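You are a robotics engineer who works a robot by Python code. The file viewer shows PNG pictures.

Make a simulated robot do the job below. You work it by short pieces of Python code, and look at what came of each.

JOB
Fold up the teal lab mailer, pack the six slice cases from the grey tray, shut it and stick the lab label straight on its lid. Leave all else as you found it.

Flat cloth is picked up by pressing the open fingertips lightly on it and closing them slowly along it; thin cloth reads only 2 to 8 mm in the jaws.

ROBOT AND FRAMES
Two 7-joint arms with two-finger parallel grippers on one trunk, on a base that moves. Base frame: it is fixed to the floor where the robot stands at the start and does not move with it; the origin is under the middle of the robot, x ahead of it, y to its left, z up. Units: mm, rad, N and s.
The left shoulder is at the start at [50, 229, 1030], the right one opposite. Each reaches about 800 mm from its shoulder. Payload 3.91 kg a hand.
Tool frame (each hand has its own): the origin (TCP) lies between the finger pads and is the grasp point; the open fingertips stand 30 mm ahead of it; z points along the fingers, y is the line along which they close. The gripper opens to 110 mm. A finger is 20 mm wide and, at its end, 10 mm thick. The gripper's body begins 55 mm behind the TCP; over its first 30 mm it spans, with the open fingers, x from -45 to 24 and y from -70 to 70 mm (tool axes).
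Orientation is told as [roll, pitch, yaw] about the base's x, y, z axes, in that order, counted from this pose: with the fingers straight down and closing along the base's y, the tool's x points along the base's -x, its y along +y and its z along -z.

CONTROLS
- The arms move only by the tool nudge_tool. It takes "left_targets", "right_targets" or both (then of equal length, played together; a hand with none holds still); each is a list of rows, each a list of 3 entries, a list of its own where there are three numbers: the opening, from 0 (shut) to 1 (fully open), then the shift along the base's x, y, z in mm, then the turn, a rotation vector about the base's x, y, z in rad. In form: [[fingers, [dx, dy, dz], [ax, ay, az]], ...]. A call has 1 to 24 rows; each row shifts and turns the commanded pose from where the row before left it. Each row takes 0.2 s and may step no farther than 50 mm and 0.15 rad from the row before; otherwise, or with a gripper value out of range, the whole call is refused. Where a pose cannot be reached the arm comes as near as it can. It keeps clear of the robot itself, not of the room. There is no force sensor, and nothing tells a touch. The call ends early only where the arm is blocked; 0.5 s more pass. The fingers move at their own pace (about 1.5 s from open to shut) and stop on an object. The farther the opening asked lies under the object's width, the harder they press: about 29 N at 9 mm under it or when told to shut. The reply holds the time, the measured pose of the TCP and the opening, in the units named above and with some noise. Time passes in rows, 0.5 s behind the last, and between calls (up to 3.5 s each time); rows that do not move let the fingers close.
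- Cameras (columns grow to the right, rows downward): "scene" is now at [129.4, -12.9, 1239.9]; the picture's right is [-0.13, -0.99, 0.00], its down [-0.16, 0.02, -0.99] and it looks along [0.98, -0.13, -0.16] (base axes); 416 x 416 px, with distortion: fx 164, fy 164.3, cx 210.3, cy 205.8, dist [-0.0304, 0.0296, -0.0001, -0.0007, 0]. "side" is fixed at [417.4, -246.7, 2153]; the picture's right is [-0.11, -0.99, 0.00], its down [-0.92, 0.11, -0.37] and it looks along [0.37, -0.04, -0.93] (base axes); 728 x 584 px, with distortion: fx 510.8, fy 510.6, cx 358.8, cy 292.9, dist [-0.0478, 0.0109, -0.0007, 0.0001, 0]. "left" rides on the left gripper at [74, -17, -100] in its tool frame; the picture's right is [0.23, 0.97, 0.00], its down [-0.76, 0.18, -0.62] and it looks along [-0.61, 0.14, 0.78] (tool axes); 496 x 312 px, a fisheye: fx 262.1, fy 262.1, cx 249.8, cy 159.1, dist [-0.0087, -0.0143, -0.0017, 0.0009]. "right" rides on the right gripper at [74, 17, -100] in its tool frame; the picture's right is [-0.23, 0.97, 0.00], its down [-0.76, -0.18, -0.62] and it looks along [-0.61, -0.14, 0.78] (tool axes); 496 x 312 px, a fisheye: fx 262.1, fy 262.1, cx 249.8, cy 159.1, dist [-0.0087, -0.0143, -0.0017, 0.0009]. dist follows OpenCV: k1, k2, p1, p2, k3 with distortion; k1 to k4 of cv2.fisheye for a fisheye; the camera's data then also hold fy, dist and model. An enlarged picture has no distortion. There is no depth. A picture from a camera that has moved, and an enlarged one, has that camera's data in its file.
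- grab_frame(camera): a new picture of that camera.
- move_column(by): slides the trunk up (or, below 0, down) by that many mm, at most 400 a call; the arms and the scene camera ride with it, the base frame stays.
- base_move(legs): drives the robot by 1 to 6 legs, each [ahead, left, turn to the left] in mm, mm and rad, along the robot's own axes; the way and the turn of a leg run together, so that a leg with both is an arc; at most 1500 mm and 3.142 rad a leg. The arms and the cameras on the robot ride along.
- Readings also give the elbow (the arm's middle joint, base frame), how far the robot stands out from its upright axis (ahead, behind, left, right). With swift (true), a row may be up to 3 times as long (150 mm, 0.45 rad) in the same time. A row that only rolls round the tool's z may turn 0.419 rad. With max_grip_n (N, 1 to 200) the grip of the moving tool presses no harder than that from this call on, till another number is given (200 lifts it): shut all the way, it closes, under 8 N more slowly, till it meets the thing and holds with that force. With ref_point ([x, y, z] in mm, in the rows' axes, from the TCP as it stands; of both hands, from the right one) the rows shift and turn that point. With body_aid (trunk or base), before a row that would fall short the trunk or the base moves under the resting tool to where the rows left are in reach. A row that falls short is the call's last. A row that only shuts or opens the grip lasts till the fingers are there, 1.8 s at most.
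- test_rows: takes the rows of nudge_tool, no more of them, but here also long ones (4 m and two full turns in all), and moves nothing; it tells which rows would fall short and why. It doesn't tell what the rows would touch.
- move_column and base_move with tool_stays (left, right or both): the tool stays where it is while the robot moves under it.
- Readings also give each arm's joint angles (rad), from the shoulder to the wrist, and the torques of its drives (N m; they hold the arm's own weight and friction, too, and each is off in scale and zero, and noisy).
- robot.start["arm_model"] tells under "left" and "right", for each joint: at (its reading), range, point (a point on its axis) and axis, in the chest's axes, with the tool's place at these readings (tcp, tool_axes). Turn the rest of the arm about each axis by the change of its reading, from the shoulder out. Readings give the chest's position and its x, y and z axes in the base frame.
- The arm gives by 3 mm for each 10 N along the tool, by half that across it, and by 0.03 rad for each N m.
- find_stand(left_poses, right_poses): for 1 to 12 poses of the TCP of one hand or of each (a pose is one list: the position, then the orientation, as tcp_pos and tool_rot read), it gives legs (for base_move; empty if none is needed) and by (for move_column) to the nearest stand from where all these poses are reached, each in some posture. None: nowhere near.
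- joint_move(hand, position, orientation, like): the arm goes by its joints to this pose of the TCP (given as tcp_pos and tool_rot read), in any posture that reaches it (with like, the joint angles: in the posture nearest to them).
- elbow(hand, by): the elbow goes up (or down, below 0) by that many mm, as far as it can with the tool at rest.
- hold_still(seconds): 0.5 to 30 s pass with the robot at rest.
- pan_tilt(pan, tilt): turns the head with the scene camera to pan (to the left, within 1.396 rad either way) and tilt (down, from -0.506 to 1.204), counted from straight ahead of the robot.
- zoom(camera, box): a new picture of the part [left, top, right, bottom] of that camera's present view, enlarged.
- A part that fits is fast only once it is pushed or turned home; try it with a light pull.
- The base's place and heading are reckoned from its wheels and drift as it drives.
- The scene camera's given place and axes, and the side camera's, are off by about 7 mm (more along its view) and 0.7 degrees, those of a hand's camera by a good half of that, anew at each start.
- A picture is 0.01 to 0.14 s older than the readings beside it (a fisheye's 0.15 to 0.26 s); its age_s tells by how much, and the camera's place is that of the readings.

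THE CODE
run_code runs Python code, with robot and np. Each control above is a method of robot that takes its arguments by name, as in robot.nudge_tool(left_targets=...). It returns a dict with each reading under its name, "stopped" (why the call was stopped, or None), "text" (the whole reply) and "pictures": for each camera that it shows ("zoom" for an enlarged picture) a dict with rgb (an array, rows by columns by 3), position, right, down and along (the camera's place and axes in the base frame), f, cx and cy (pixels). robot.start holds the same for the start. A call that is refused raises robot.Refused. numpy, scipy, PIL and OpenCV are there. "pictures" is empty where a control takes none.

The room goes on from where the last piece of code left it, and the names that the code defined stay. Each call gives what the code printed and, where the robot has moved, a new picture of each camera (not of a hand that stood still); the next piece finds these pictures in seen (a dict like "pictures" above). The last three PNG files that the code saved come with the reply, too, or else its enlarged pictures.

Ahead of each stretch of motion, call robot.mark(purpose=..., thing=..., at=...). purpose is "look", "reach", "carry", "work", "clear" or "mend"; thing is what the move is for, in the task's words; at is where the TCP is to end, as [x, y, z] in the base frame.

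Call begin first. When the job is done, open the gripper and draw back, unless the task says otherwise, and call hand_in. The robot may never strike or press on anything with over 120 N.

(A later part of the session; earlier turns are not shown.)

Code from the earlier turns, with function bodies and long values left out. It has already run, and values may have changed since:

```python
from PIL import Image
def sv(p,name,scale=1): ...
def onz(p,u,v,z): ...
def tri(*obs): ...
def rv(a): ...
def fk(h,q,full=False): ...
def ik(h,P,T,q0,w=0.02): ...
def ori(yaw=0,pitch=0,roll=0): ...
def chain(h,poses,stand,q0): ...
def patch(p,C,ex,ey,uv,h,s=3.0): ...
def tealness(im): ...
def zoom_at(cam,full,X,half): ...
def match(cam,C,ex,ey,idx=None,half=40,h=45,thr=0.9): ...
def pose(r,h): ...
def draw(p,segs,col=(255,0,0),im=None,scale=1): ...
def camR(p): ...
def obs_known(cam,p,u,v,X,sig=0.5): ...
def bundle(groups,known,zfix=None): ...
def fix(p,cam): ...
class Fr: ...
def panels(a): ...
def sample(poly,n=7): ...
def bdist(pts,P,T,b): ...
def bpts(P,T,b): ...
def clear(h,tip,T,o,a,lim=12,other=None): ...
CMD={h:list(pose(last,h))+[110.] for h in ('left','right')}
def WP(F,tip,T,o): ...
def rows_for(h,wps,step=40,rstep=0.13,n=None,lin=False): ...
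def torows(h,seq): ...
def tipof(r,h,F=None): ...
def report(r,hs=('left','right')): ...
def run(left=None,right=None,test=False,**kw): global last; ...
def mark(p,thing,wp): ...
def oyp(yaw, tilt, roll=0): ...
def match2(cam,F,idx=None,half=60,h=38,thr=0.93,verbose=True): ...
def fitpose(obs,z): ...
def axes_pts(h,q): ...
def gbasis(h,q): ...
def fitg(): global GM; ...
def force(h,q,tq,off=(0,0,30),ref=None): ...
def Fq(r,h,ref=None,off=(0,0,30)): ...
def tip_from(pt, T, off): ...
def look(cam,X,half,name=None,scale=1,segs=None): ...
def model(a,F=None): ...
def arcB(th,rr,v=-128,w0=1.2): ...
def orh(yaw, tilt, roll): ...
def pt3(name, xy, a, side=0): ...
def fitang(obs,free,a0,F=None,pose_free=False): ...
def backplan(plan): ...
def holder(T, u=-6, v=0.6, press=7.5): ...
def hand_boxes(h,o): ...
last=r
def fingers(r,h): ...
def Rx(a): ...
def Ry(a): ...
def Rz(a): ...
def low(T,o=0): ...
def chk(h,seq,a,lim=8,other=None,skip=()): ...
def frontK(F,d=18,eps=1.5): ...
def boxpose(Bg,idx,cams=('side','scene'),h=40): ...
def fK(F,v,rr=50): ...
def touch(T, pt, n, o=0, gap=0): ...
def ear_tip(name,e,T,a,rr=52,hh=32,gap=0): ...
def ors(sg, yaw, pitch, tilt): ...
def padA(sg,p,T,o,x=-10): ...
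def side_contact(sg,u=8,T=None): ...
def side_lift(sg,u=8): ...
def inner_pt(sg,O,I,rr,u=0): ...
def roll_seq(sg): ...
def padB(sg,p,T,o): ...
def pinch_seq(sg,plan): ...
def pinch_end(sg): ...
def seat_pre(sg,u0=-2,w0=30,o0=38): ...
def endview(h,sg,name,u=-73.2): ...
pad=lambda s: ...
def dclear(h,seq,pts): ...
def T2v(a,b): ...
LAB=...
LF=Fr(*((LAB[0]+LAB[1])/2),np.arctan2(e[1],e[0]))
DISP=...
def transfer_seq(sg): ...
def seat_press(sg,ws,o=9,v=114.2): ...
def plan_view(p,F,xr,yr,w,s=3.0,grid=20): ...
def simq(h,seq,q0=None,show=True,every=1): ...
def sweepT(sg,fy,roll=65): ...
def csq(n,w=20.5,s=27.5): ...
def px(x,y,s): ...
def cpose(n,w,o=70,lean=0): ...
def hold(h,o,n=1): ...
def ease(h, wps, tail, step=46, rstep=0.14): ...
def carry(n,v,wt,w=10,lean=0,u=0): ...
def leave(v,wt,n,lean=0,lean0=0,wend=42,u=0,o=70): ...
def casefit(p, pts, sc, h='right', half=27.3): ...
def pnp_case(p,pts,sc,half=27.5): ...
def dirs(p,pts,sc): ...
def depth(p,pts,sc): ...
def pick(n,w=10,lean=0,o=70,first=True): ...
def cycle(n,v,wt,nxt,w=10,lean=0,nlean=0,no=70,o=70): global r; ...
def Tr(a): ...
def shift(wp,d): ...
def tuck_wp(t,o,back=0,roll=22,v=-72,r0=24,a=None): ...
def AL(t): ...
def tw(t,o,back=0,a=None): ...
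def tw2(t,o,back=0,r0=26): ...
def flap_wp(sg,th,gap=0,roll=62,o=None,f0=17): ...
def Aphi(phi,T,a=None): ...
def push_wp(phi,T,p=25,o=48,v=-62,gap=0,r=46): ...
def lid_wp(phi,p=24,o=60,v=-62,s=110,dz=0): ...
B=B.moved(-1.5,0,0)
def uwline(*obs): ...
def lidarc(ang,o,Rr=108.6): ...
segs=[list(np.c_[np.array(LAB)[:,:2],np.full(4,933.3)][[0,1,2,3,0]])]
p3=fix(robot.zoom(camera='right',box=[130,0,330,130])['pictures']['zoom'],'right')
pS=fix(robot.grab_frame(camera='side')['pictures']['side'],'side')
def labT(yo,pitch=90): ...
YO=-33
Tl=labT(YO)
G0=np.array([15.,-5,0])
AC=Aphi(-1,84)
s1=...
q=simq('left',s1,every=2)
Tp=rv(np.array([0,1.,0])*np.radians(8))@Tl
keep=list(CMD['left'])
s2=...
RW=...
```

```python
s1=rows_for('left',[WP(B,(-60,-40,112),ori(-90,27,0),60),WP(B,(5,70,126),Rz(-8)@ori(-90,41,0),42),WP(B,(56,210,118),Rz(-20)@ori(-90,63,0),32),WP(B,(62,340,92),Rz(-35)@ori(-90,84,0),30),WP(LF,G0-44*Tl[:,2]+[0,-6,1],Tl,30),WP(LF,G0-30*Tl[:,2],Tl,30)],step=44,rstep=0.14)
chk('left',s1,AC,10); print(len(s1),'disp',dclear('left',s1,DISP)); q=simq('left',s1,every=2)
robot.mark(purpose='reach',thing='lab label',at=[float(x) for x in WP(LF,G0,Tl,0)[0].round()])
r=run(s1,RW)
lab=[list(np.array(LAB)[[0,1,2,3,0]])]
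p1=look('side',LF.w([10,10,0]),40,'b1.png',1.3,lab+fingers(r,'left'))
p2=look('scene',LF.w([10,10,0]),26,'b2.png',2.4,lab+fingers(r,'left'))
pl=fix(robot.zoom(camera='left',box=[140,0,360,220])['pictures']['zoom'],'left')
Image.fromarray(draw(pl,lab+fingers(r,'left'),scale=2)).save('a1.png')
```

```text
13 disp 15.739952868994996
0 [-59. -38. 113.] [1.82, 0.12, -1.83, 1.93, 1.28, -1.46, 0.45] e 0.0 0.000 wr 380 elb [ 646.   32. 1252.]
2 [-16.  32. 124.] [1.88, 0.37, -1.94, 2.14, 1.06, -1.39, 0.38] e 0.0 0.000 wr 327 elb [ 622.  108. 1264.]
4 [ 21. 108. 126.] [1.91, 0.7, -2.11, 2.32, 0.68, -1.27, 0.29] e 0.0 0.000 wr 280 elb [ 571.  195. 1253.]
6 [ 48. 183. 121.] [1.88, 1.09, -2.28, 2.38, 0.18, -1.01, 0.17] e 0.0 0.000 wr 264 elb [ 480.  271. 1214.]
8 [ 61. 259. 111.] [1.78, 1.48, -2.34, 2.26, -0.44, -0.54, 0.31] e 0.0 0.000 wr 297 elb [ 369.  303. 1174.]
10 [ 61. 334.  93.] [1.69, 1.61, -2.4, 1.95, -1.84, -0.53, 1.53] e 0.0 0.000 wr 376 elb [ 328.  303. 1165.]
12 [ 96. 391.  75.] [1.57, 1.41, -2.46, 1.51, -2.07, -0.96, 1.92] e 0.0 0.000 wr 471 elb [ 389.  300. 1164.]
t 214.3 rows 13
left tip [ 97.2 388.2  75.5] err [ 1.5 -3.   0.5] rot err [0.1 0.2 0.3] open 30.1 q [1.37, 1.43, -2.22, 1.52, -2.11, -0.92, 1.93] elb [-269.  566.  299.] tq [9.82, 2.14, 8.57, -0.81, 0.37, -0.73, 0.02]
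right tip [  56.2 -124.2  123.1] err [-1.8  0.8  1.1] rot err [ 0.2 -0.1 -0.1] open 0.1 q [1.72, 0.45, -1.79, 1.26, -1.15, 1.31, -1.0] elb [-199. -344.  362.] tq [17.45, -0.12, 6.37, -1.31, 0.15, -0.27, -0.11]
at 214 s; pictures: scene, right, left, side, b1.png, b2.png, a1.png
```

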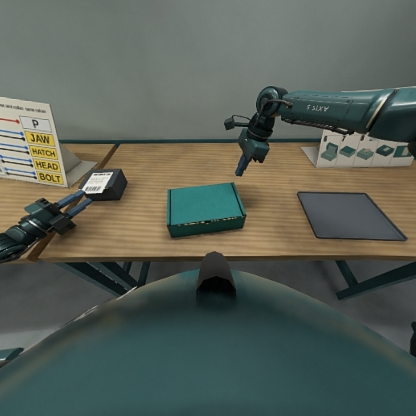

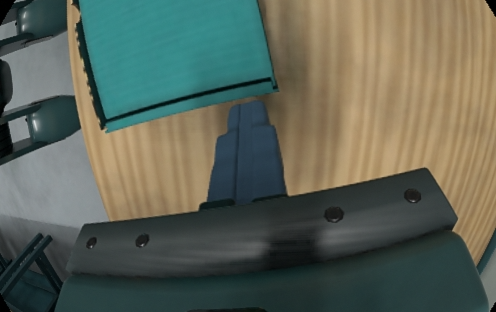

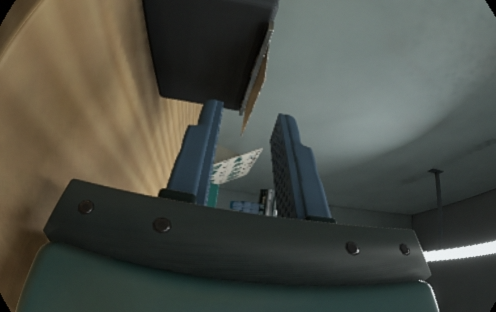

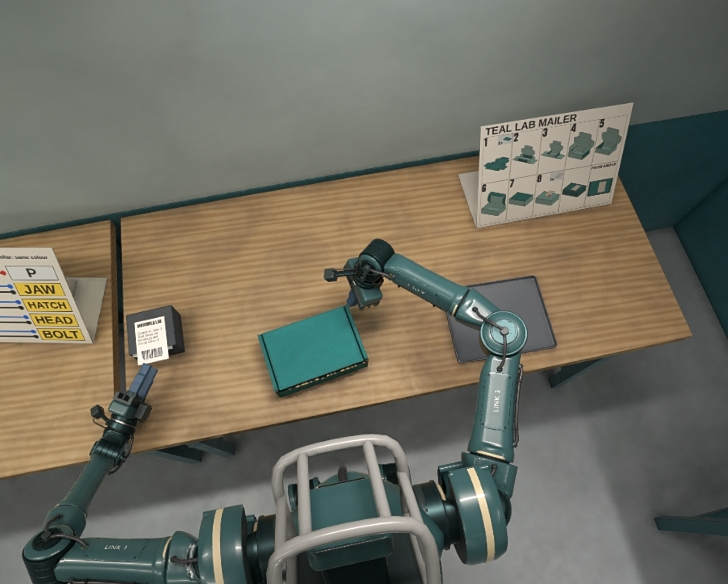

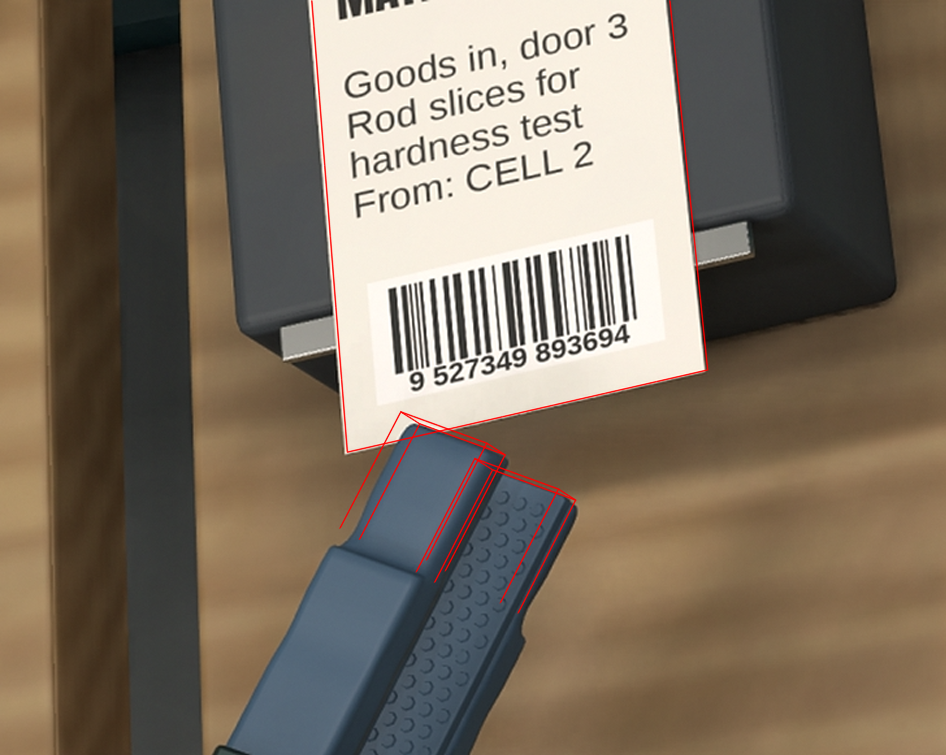

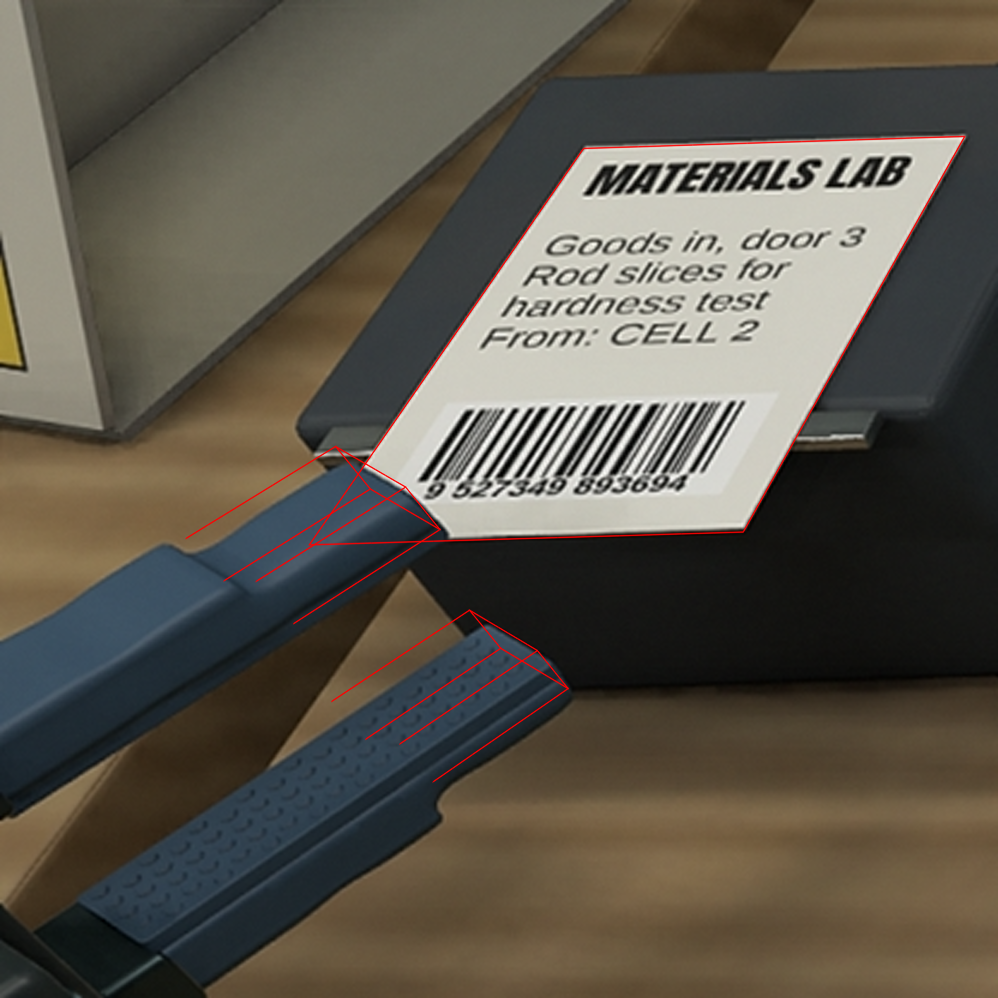

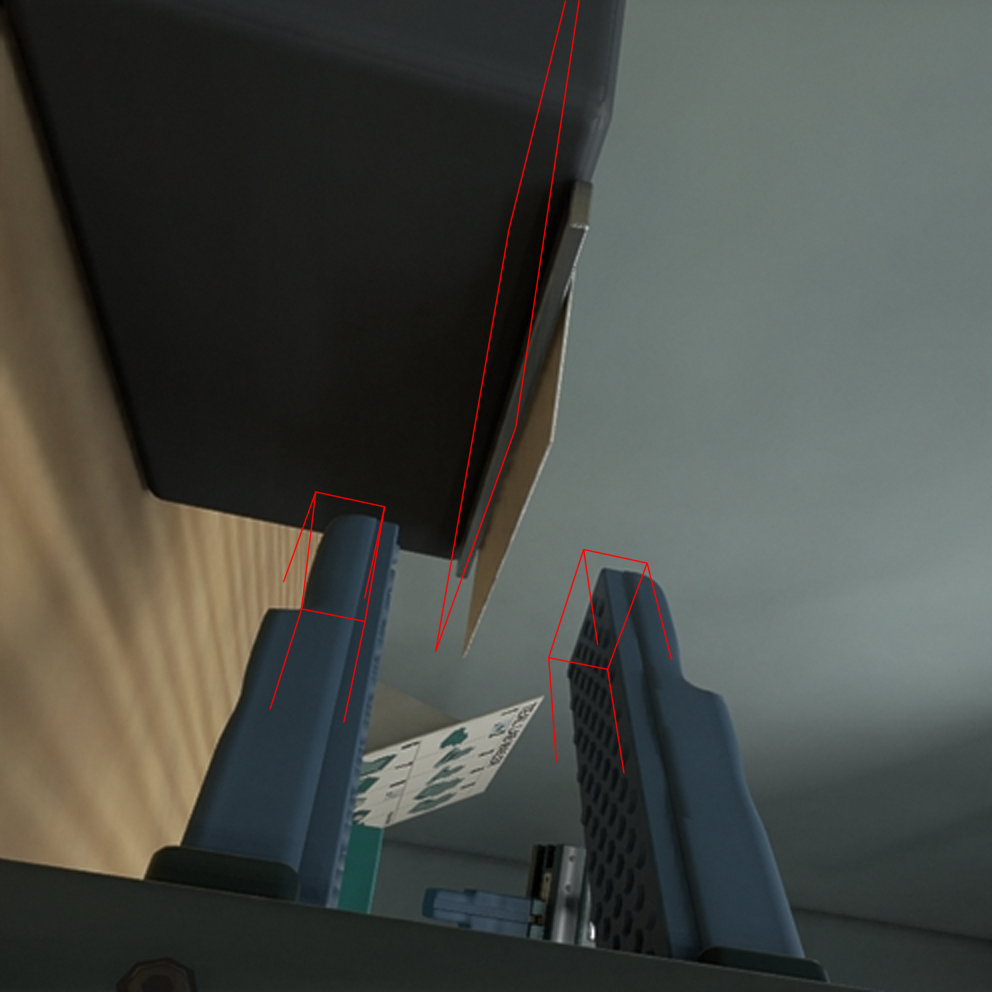

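```python
pa=look('side',B.w([0,0,70]),62); pb=look('scene',B.w([0,0,60]),48)
Image.fromarray(plan_view(pa,B,(-95,95),(-135,135),72.5,4.0,10)).save('b1.png')
Image.fromarray(plan_view(pb,B,(-95,95),(-135,135),72.5,4.0,10)).save('b2.png')
sv(pb,'b3.png',2.2)
```

```text
at 214 s; pictures: b1.png, b2.png, b3.png
```

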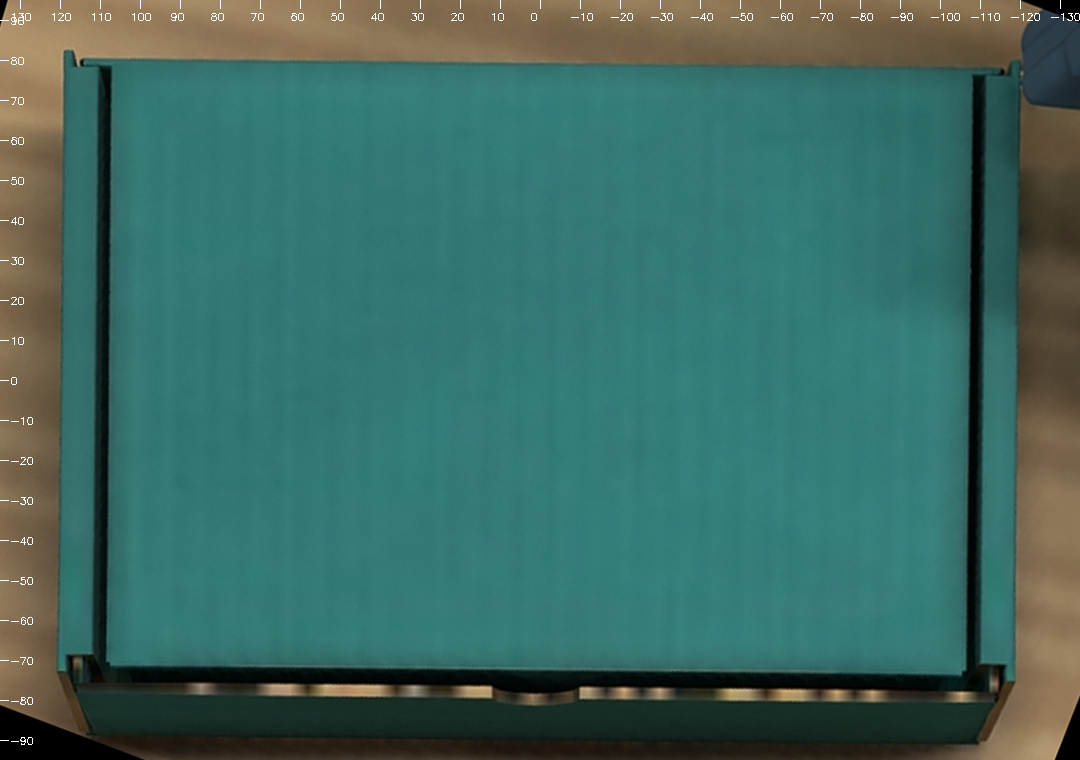

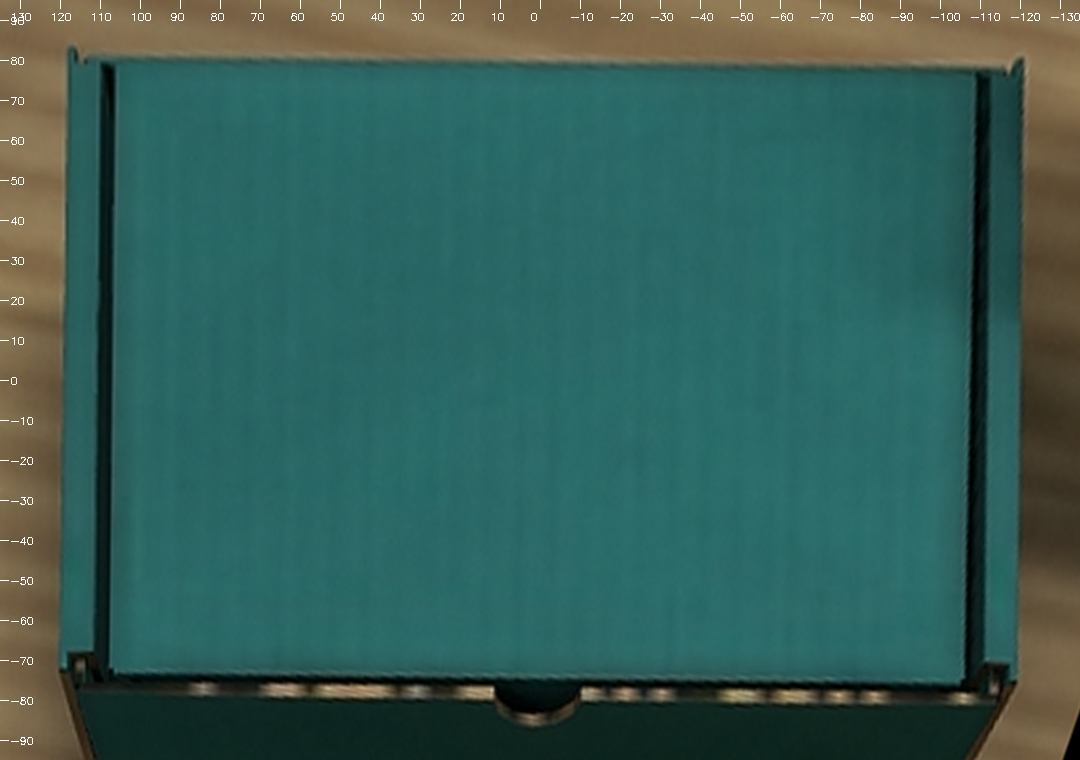

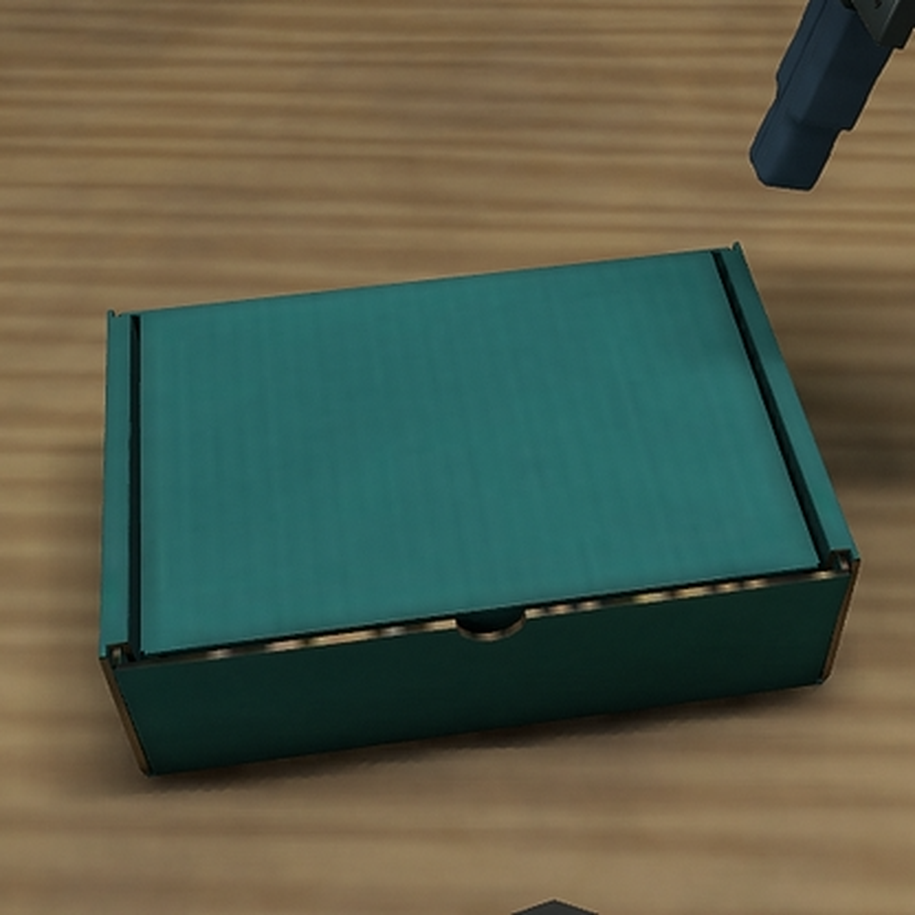

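```python
B=B.moved(0,0.3,np.radians(-0.63))
G1=G0+[-0.5,0,1.8]
s=[WP(LF,G1-14*Tl[:,2],Tl,26),WP(LF,G1-3*Tl[:,2],Tl,20),WP(LF,G1,Tl,14),WP(LF,G1,Tl,8),WP(LF,G1,Tl,0),WP(LF,G1,Tl,0)]
mark('reach','lab label',s[-1]); r=run(s,None); rg=r; print('F',Fq(r,'left'))
p1=look('side',LF.w([40,0,0]),40,'b1.png',1.3,lab+fingers(r,'left'))
pl=fix(robot.zoom(camera='left',box=[140,0,360,220])['pictures']['zoom'],'left'); sv(pl,'a1.png',1.6)
```

```text
t 215.8 rows 6
left tip [114.6 372.6  76.6] err [ 0.6 -0.2 -0.1] rot err [-0.   0.2  0.1] open 0.0 q [1.37, 1.36, -2.19, 1.49, -2.07, -0.88, 1.92] elb [-258.  555.  295.] tq [9.46, 2.05, 8.17, -1.05, 0.3, -0.78, 0.06]
right tip [  57.4 -123.8  123.3] err [-2.   0.8  1.3] rot err [ 0.2 -0.1 -0.1] open 0.1 q [1.72, 0.45, -1.79, 1.26, -1.15, 1.31, -1.0] elb [-195. -346.  362.] tq [17.68, 0.33, 6.47, -1.29, 0.1, -0.26, -0.1]
F [-2.5  0.2  0.5]
at 216 s; pictures: scene, left, side, b1.png, a1.png
```

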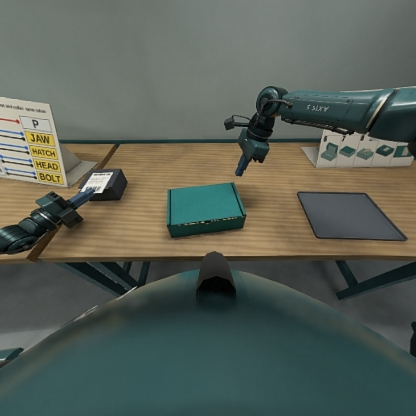

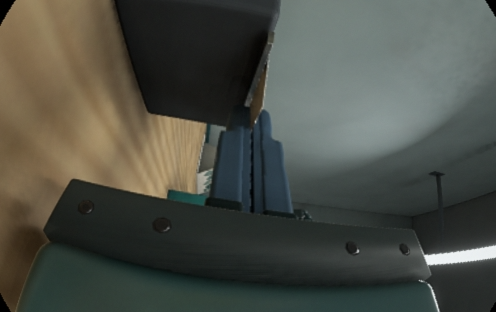

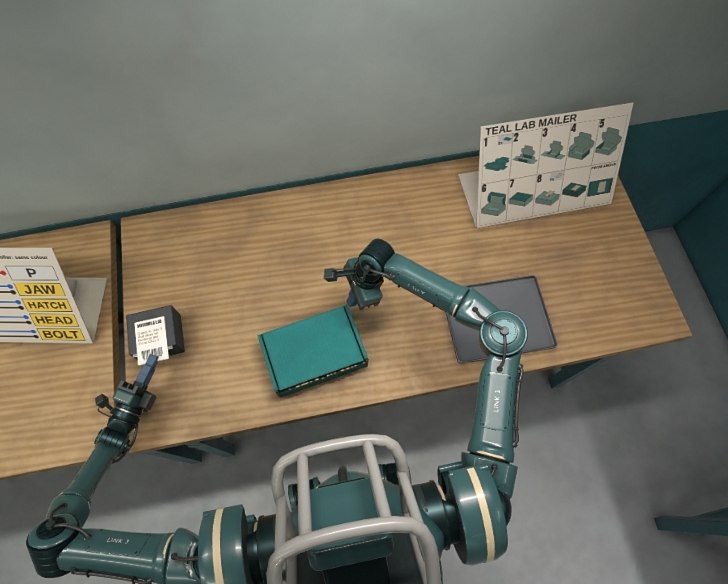

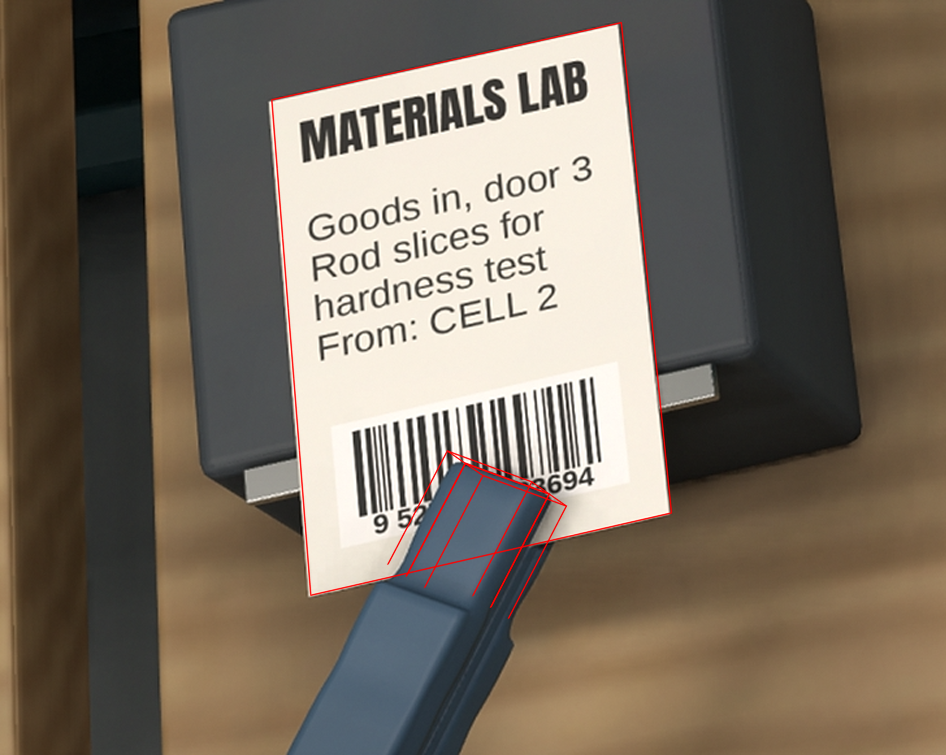

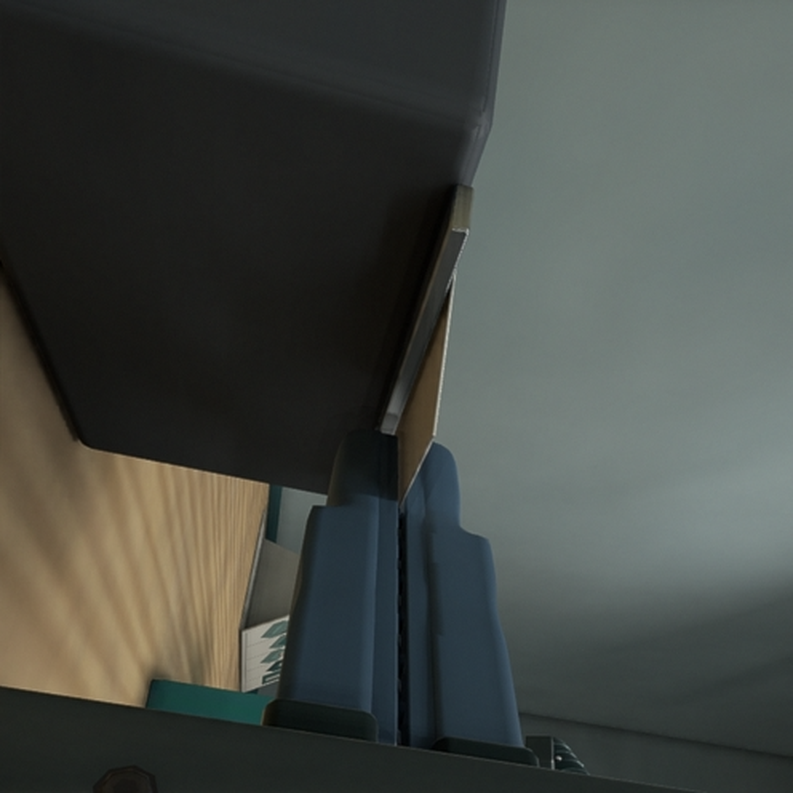

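```python
def peel(ang,du,dw):
    R=rv(np.array([0,1.,0])*np.radians(ang)); c=np.array([113.,0,G1[2]]); return WP(LF,c+R@(G1-c)+[du,0,dw],R@Tl,0)
s=[peel(2,-0.5,0.5),peel(5,-2,2),peel(7,-6,7),peel(8,-12,16)]
mark('work','lab label',s[-1]); r=run(s,None); print('F',Fq(r,'left',rg))
def labpts(wp):
    P0,T0,_=WP(LF,G1,Tl,0); return [wp[0]+wp[1]@T0.T@(np.array(x)+[0,0,1.2]-P0) for x in np.array(LAB)[[0,1,2,3,0]]]
p1=look('side',LF.w([40,0,15]),42,'b1.png',1.3,[labpts(s[-1])])
p2=look('scene',LF.w([40,0,10]),28,'b2.png',2.4,[labpts(s[-1])])
pl=fix(robot.zoom(camera='left',box=[140,0,360,220])['pictures']['zoom'],'left'); sv(pl,'a1.png',1.6)
```

```text
t 217.1 rows 4
left tip [101.8 374.4 107.1] err [-1.2  0.2  0.6] rot err [ 0.5 -0.   0.2] open 0.0 q [1.53, 1.53, -2.17, 1.66, -2.32, -0.61, 2.18] elb [-302.  571.  310.] tq [8.37, 0.15, 9.76, -0.81, 0.37, -0.76, 0.09]
right tip [  57.4 -123.8  123.2] err [-2.   0.8  1.2] rot err [ 0.2 -0.1 -0.1] open 0.1 q [1.72, 0.45, -1.79, 1.26, -1.15, 1.31, -1.0] elb [-195. -346.  362.] tq [17.89, 0.33, 6.36, -1.06, 0.12, -0.27, -0.06]
F [ 0.1 -0.7 -0.7]
at 217 s; pictures: scene, left, side, b1.png, b2.png, a1.png
```

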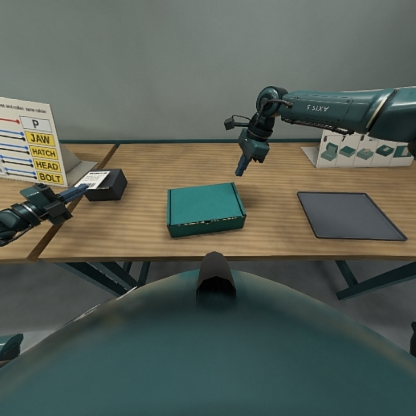

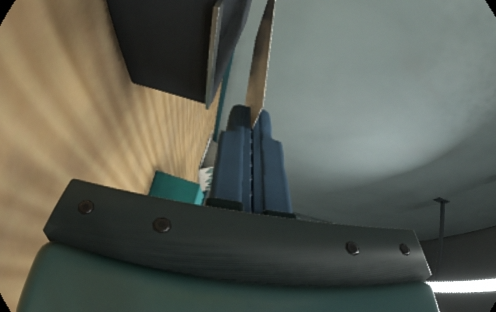

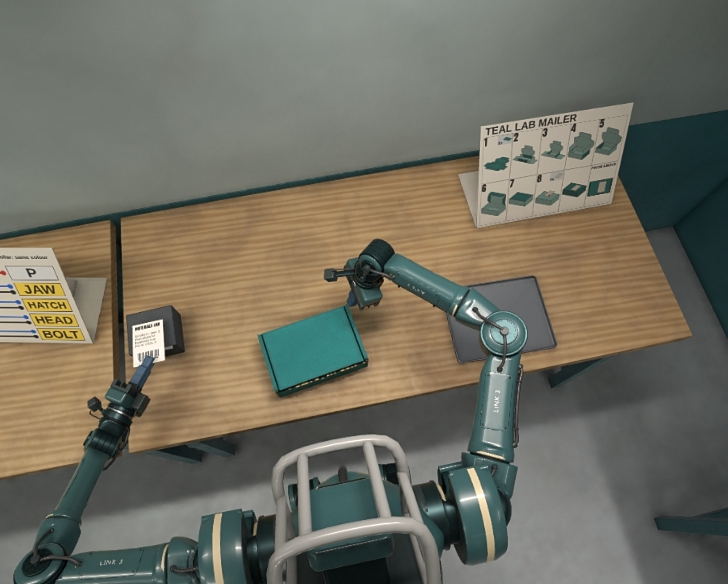

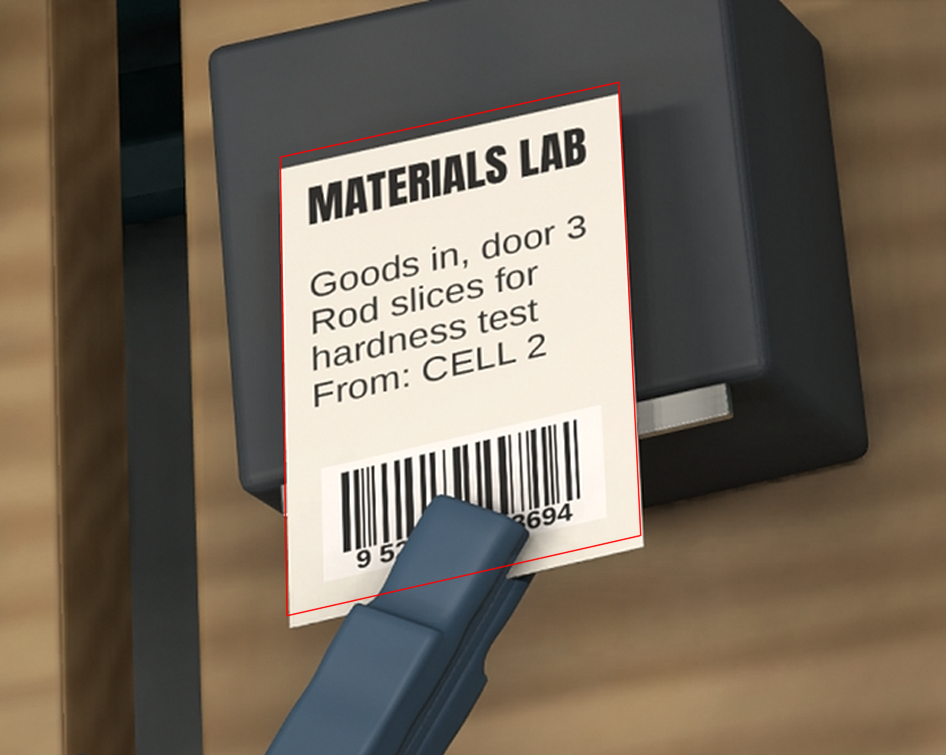

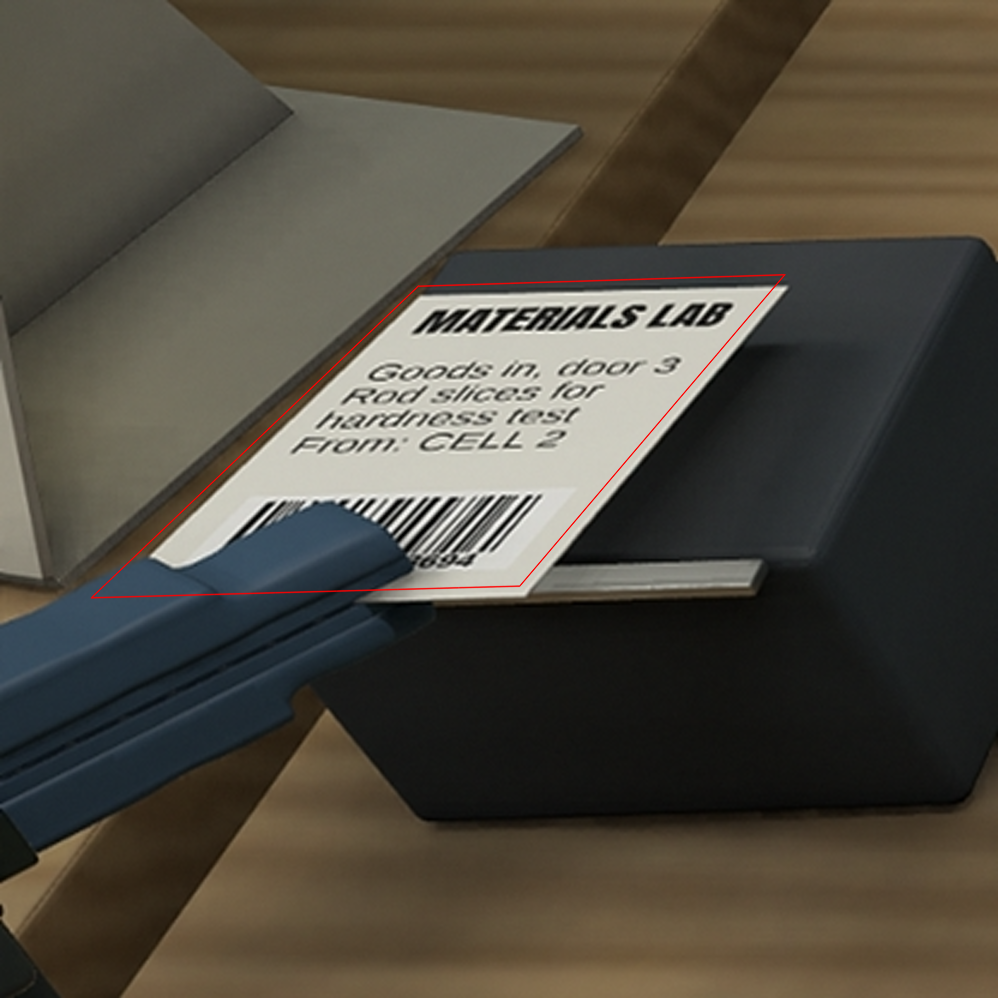

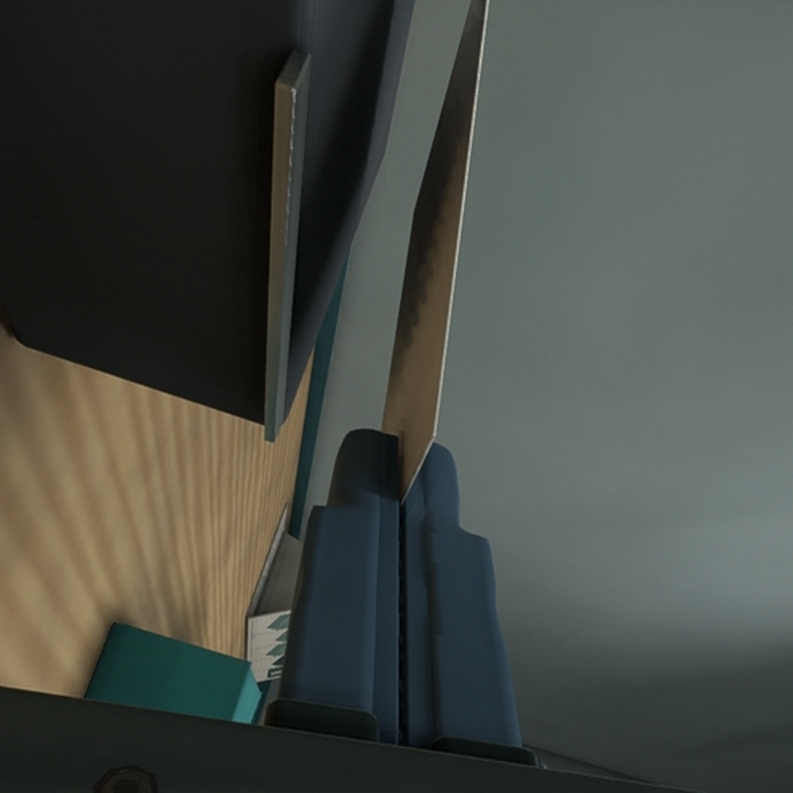

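```python
def place(th,h,du=0,dv=0,dyaw=0,o=0,out=0):
    # label pitched th about its far edge, that edge h above the lid; out: fingers drawn back along the label
    R=Rz(dyaw)@rv(np.array([0,1.,0])*np.radians(th)); c=np.array([113.,0,G1[2]])
    return WP(B,np.array([60.4+du,dv,72.4+h])+R@(G1-c-[out,0,0]),R@Tl,o)
Tp=rv(np.array([0,1.,0])*np.radians(9))@Tl
s2=rows_for('left',[WP(B,(88,330,122),Rz(-6)@Tp,0),WP(B,(48,220,132),Rz(-4)@Tp,0),WP(B,(-8,90,132),Rz(-1)@Tp,0),WP(B,(-35,12,120),Tp,0),place(9,16)],step=42)+[place(9,9)]
chk('left',s2,AC,8,other=('right',[tuple(CMD['right'])])); simq('left',s2,every=3)
print(min(B.l(x)[2] for w in s2 for x in labpts(w)), [B.l(x).round(1).tolist() for x in labpts(place(9,0))])
mark('carry','lab label',place(9,0)); r=run(s2,None)
def lidviews(w=80,tag=''):
    pa=look('side',B.w([0,0,75]),52); pb=look('scene',B.w([0,0,75]),40)
    Image.fromarray(draw(pa,[labpts(tuple(CMD['left']))],scale=1.5)).save('b1.png'); Image.fromarray(draw(pb,[labpts(tuple(CMD['left']))],scale=2.6)).save('b2.png'); return pa,pb
pa,pb=lidviews()
```

```text
0 [ 90. 337. 121.] [1.56, 1.57, -2.14, 1.83, -2.23, -0.47, 2.07] e 0.0 0.000 wr 405 elb [ 343.  303. 1168.]
3 [ 48. 221. 132.] [1.55, 1.46, -2.17, 2.2, -1.15, -0.49, 0.95] e 0.0 0.000 wr 313 elb [ 377.  302. 1167.]
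6 [ -2. 107. 132.] [1.43, 1.07, -2.14, 2.4, -0.69, -1.02, 0.47] e 0.0 0.000 wr 260 elb [ 488.  267. 1145.]
9 [-37.  -5. 104.] [1.15, 0.6, -1.95, 2.27, -0.58, -1.37, 0.27] e 0.0 0.000 wr 293 elb [ 575.  169. 1065.]
10 [-37.  -5.  97.] [1.14, 0.6, -1.96, 2.26, -0.6, -1.37, 0.28] e 0.0 0.000 wr 297 elb [ 574.  168. 1061.]
81.10550755360578 [[-51.5, 37.8, 89.8], [-51.1, -37.8, 89.2], [60.6, -37.9, 72.3], [60.3, 37.9, 72.1], [-51.5, 37.8, 89.8]]
t 219.6 rows 11
left tip [-38.2  -4.1  94.9] err [-1.4  0.9 -1.9] rot err [ 0.1 -0.1 -0.1] open 0.0 q [1.2, 0.57, -2.03, 2.25, -0.59, -1.4, 0.34] elb [-114.  381.  217.] tq [12.64, 0.95, 7.61, 1.2, -0.82, -0.14, 0.12]
right tip [  57.4 -123.7  123.4] err [-2.   1.   1.4] rot err [ 0.1 -0.1 -0.1] open 0.1 q [1.72, 0.45, -1.79, 1.26, -1.16, 1.31, -1.0] elb [-195. -346.  362.] tq [17.58, 0.1, 6.48, -1.48, 0.13, -0.3, -0.13]
at 220 s; pictures: scene, left, side, b1.png, b2.png
```

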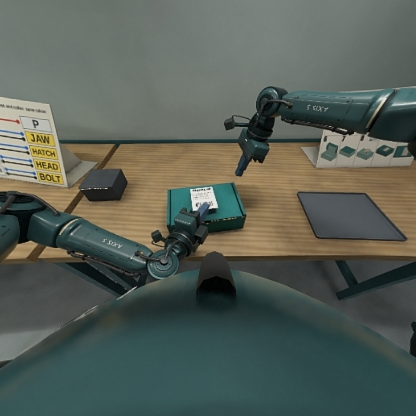

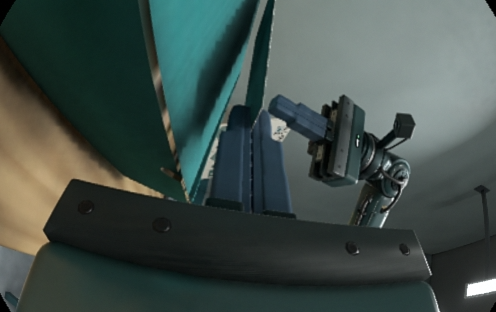

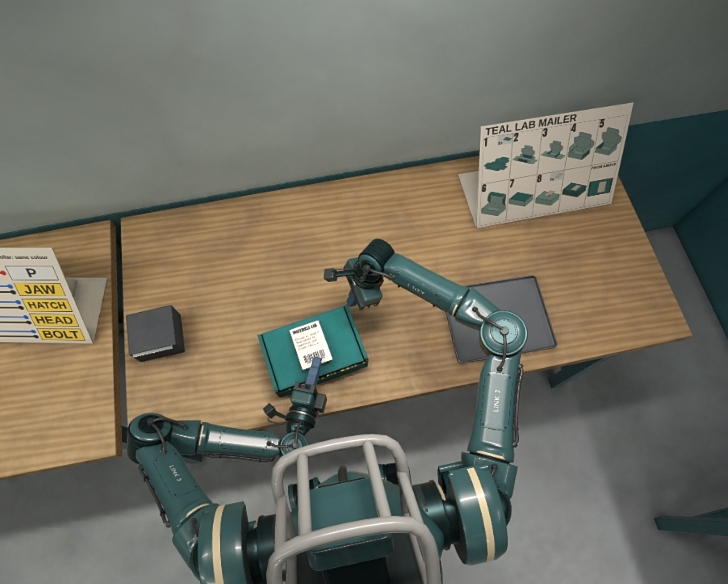

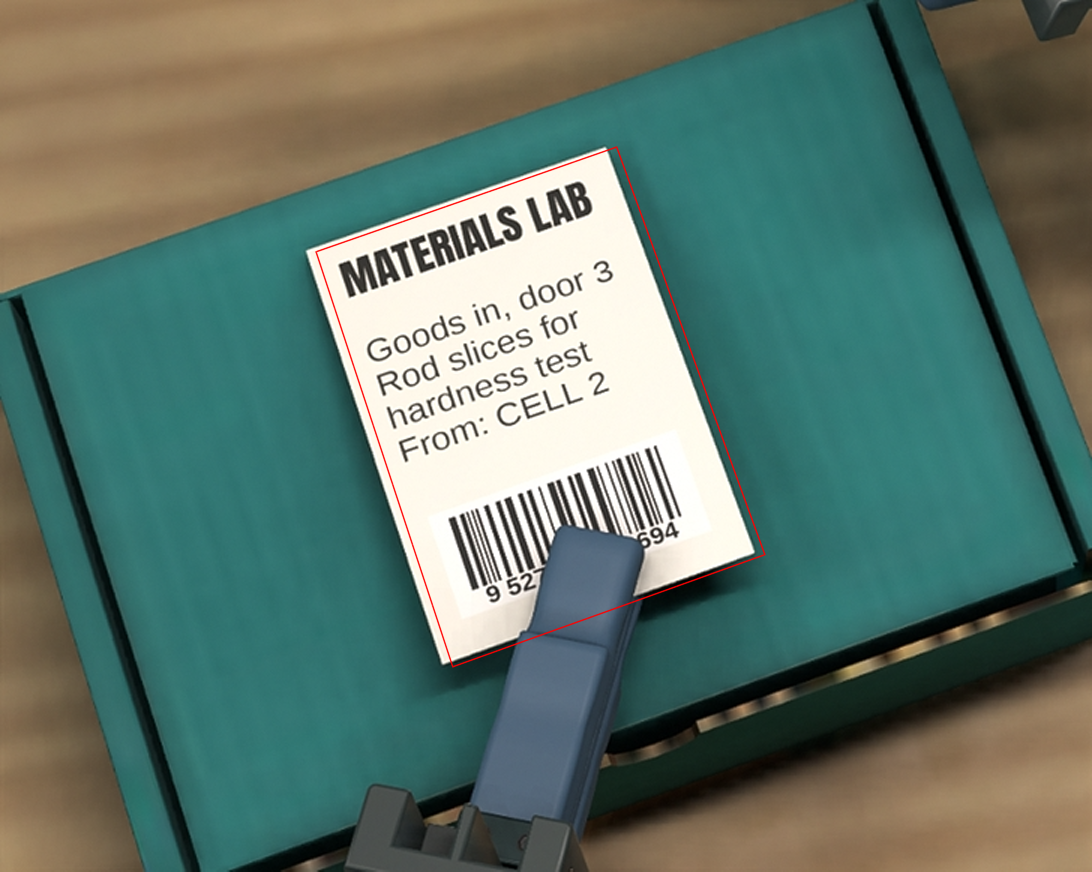

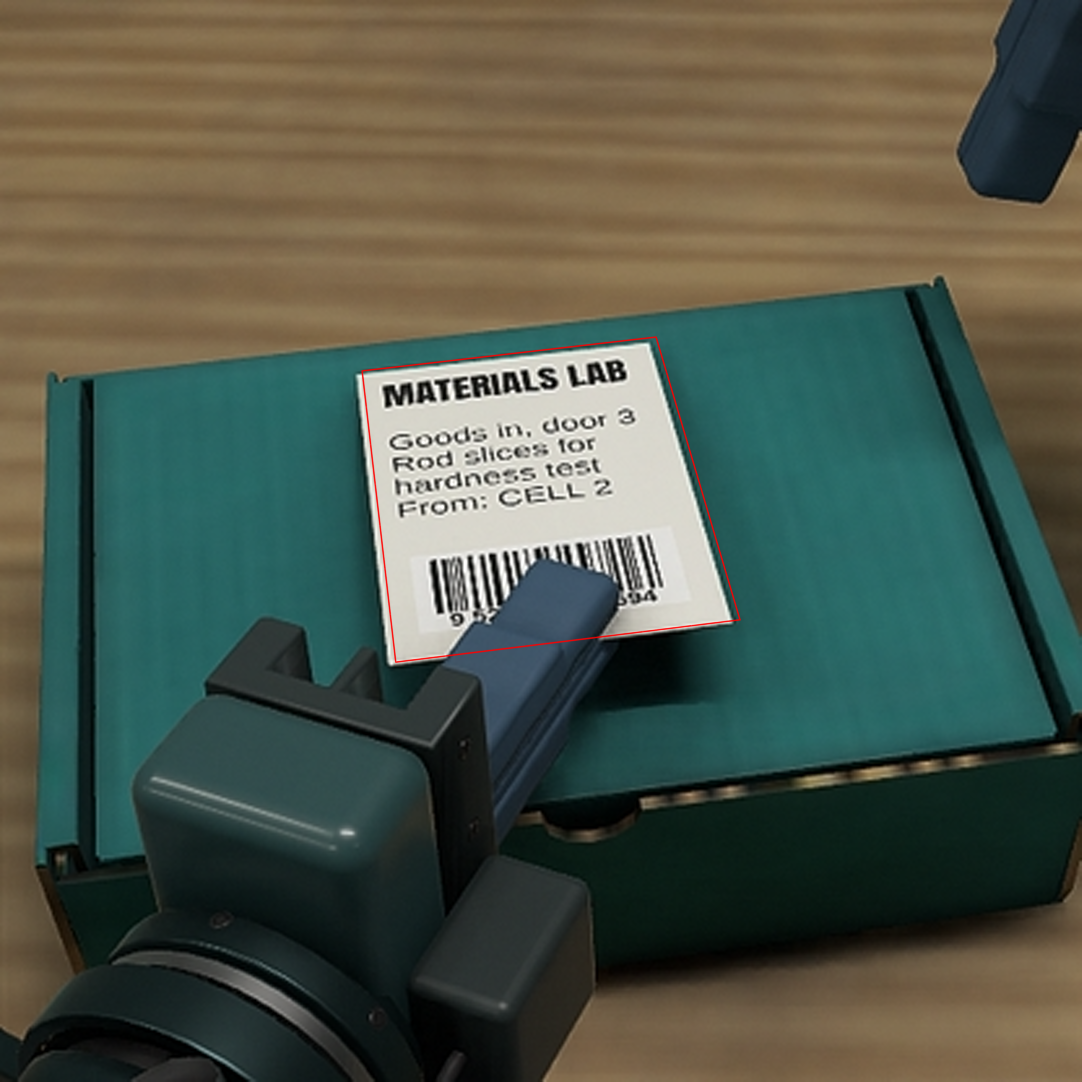

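```python
def t3(a,b):
    X=tri((pa,*px(*a,1.5)),(pb,*px(*b,2.6))); return B.l(X[0] if isinstance(X,tuple) else X)
C=np.array([t3((306,251),(357,374)),t3((606,147),(650,341)),t3((755,553),(733,624)),t3((442,664),(388,666))]); print(C.round(1),C.mean(0))
e=C[0]+C[1]-C[2]-C[3]; f=C[0]+C[3]-C[1]-C[2]; print('yaw',np.degrees(np.arctan2(e[1],e[0])),np.degrees(np.arctan2(-f[0],f[1])),'pitch',np.degrees(np.arctan2(-e[2],e[0])),'roll',np.degrees(np.arctan2(f[2],f[1])))
print('lid BL',t3((21,294),(93,379)),'BR',t3((866,4),(905,288)),'FR',t3((1076,563),(1058,737)))
pl=fix(robot.zoom(camera='left',box=[170,0,330,160])['pictures']['zoom'],'left'); sv(pl,'a1.png',1.6)
```

```text
[[ 62.1  39.7  78.4]
 [ 62.2 -36.3  78.6]
 [-49.3 -36.4  94.8]
 [-49.1  39.7  94.8]] [ 6.5  1.7 86.7]
yaw 0.033836770302538725 -0.05868422451516923 pitch 8.327812939310796 roll -0.10871309822301016
lid BL [ 77.4 107.3  72.7] BR [  76.8 -108.    74.2] FR [ -70.7 -108.3   66.6]
at 220 s; pictures: a1.png
```

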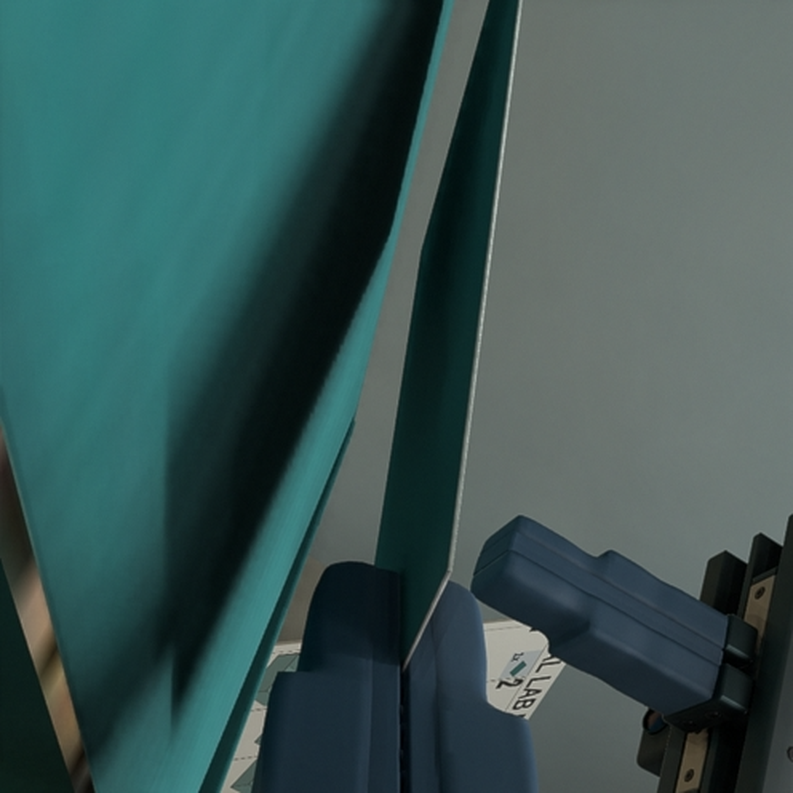

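```python
DU,DV=-2.2,-2.0
LS=[place(9,8,DU*0.7,DV*0.7),place(9,5.5,DU,DV),place(9,4,DU,DV),place(9,3.4,DU,DV)]
RP=rows_for('right',[WP(B,(57.5,-55,113),Tr(7),0),WP(B,(56.5,-4,96),Tr(0),0),WP(B,(56.5,0,84),Tr(0),0)],step=36)+[WP(B,(56.5,0,w),Tr(0),0) for w in (78,74.5,72.5)]
chk('right',RP[:-2],AC,4,other=('left',LS))
mark('work','lab label',RP[-1]); r0=last; r=run(LS,RP); print('F',Fq(r,'right'),Fq(r,'left',r0))
pa,pb=lidviews()
pl=fix(robot.zoom(camera='left',box=[170,0,330,160])['pictures']['zoom'],'left'); sv(pl,'a1.png',1.6)
```

```text
t 221.4 rows 8
left tip [-39.   -6.8  90.6] err [ 0.1  0.2 -0.7] rot err [0.1 0.2 0.3] open 0.0 q [1.19, 0.56, -2.03, 2.24, -0.59, -1.41, 0.34] elb [-111.  374.  214.] tq [11.86, 0.33, 7.55, 1.21, -0.63, -0.21, 0.11]
right tip [54.9  2.  77. ] err [-1.6  2.   4.5] rot err [-0.1  0.1 -0. ] open 0.1 q [1.7, -0.02, -1.9, 1.07, -1.29, 1.35, -0.7] elb [-152. -211.  359.] tq [14.89, 1.08, 4.5, -1.95, -0.17, -0.45, -0.21]
F [-2.  -1.1  9.7] [ 0.6 -0.5  0.6]
at 221 s; pictures: scene, right, left, side, b1.png, b2.png, a1.png
```

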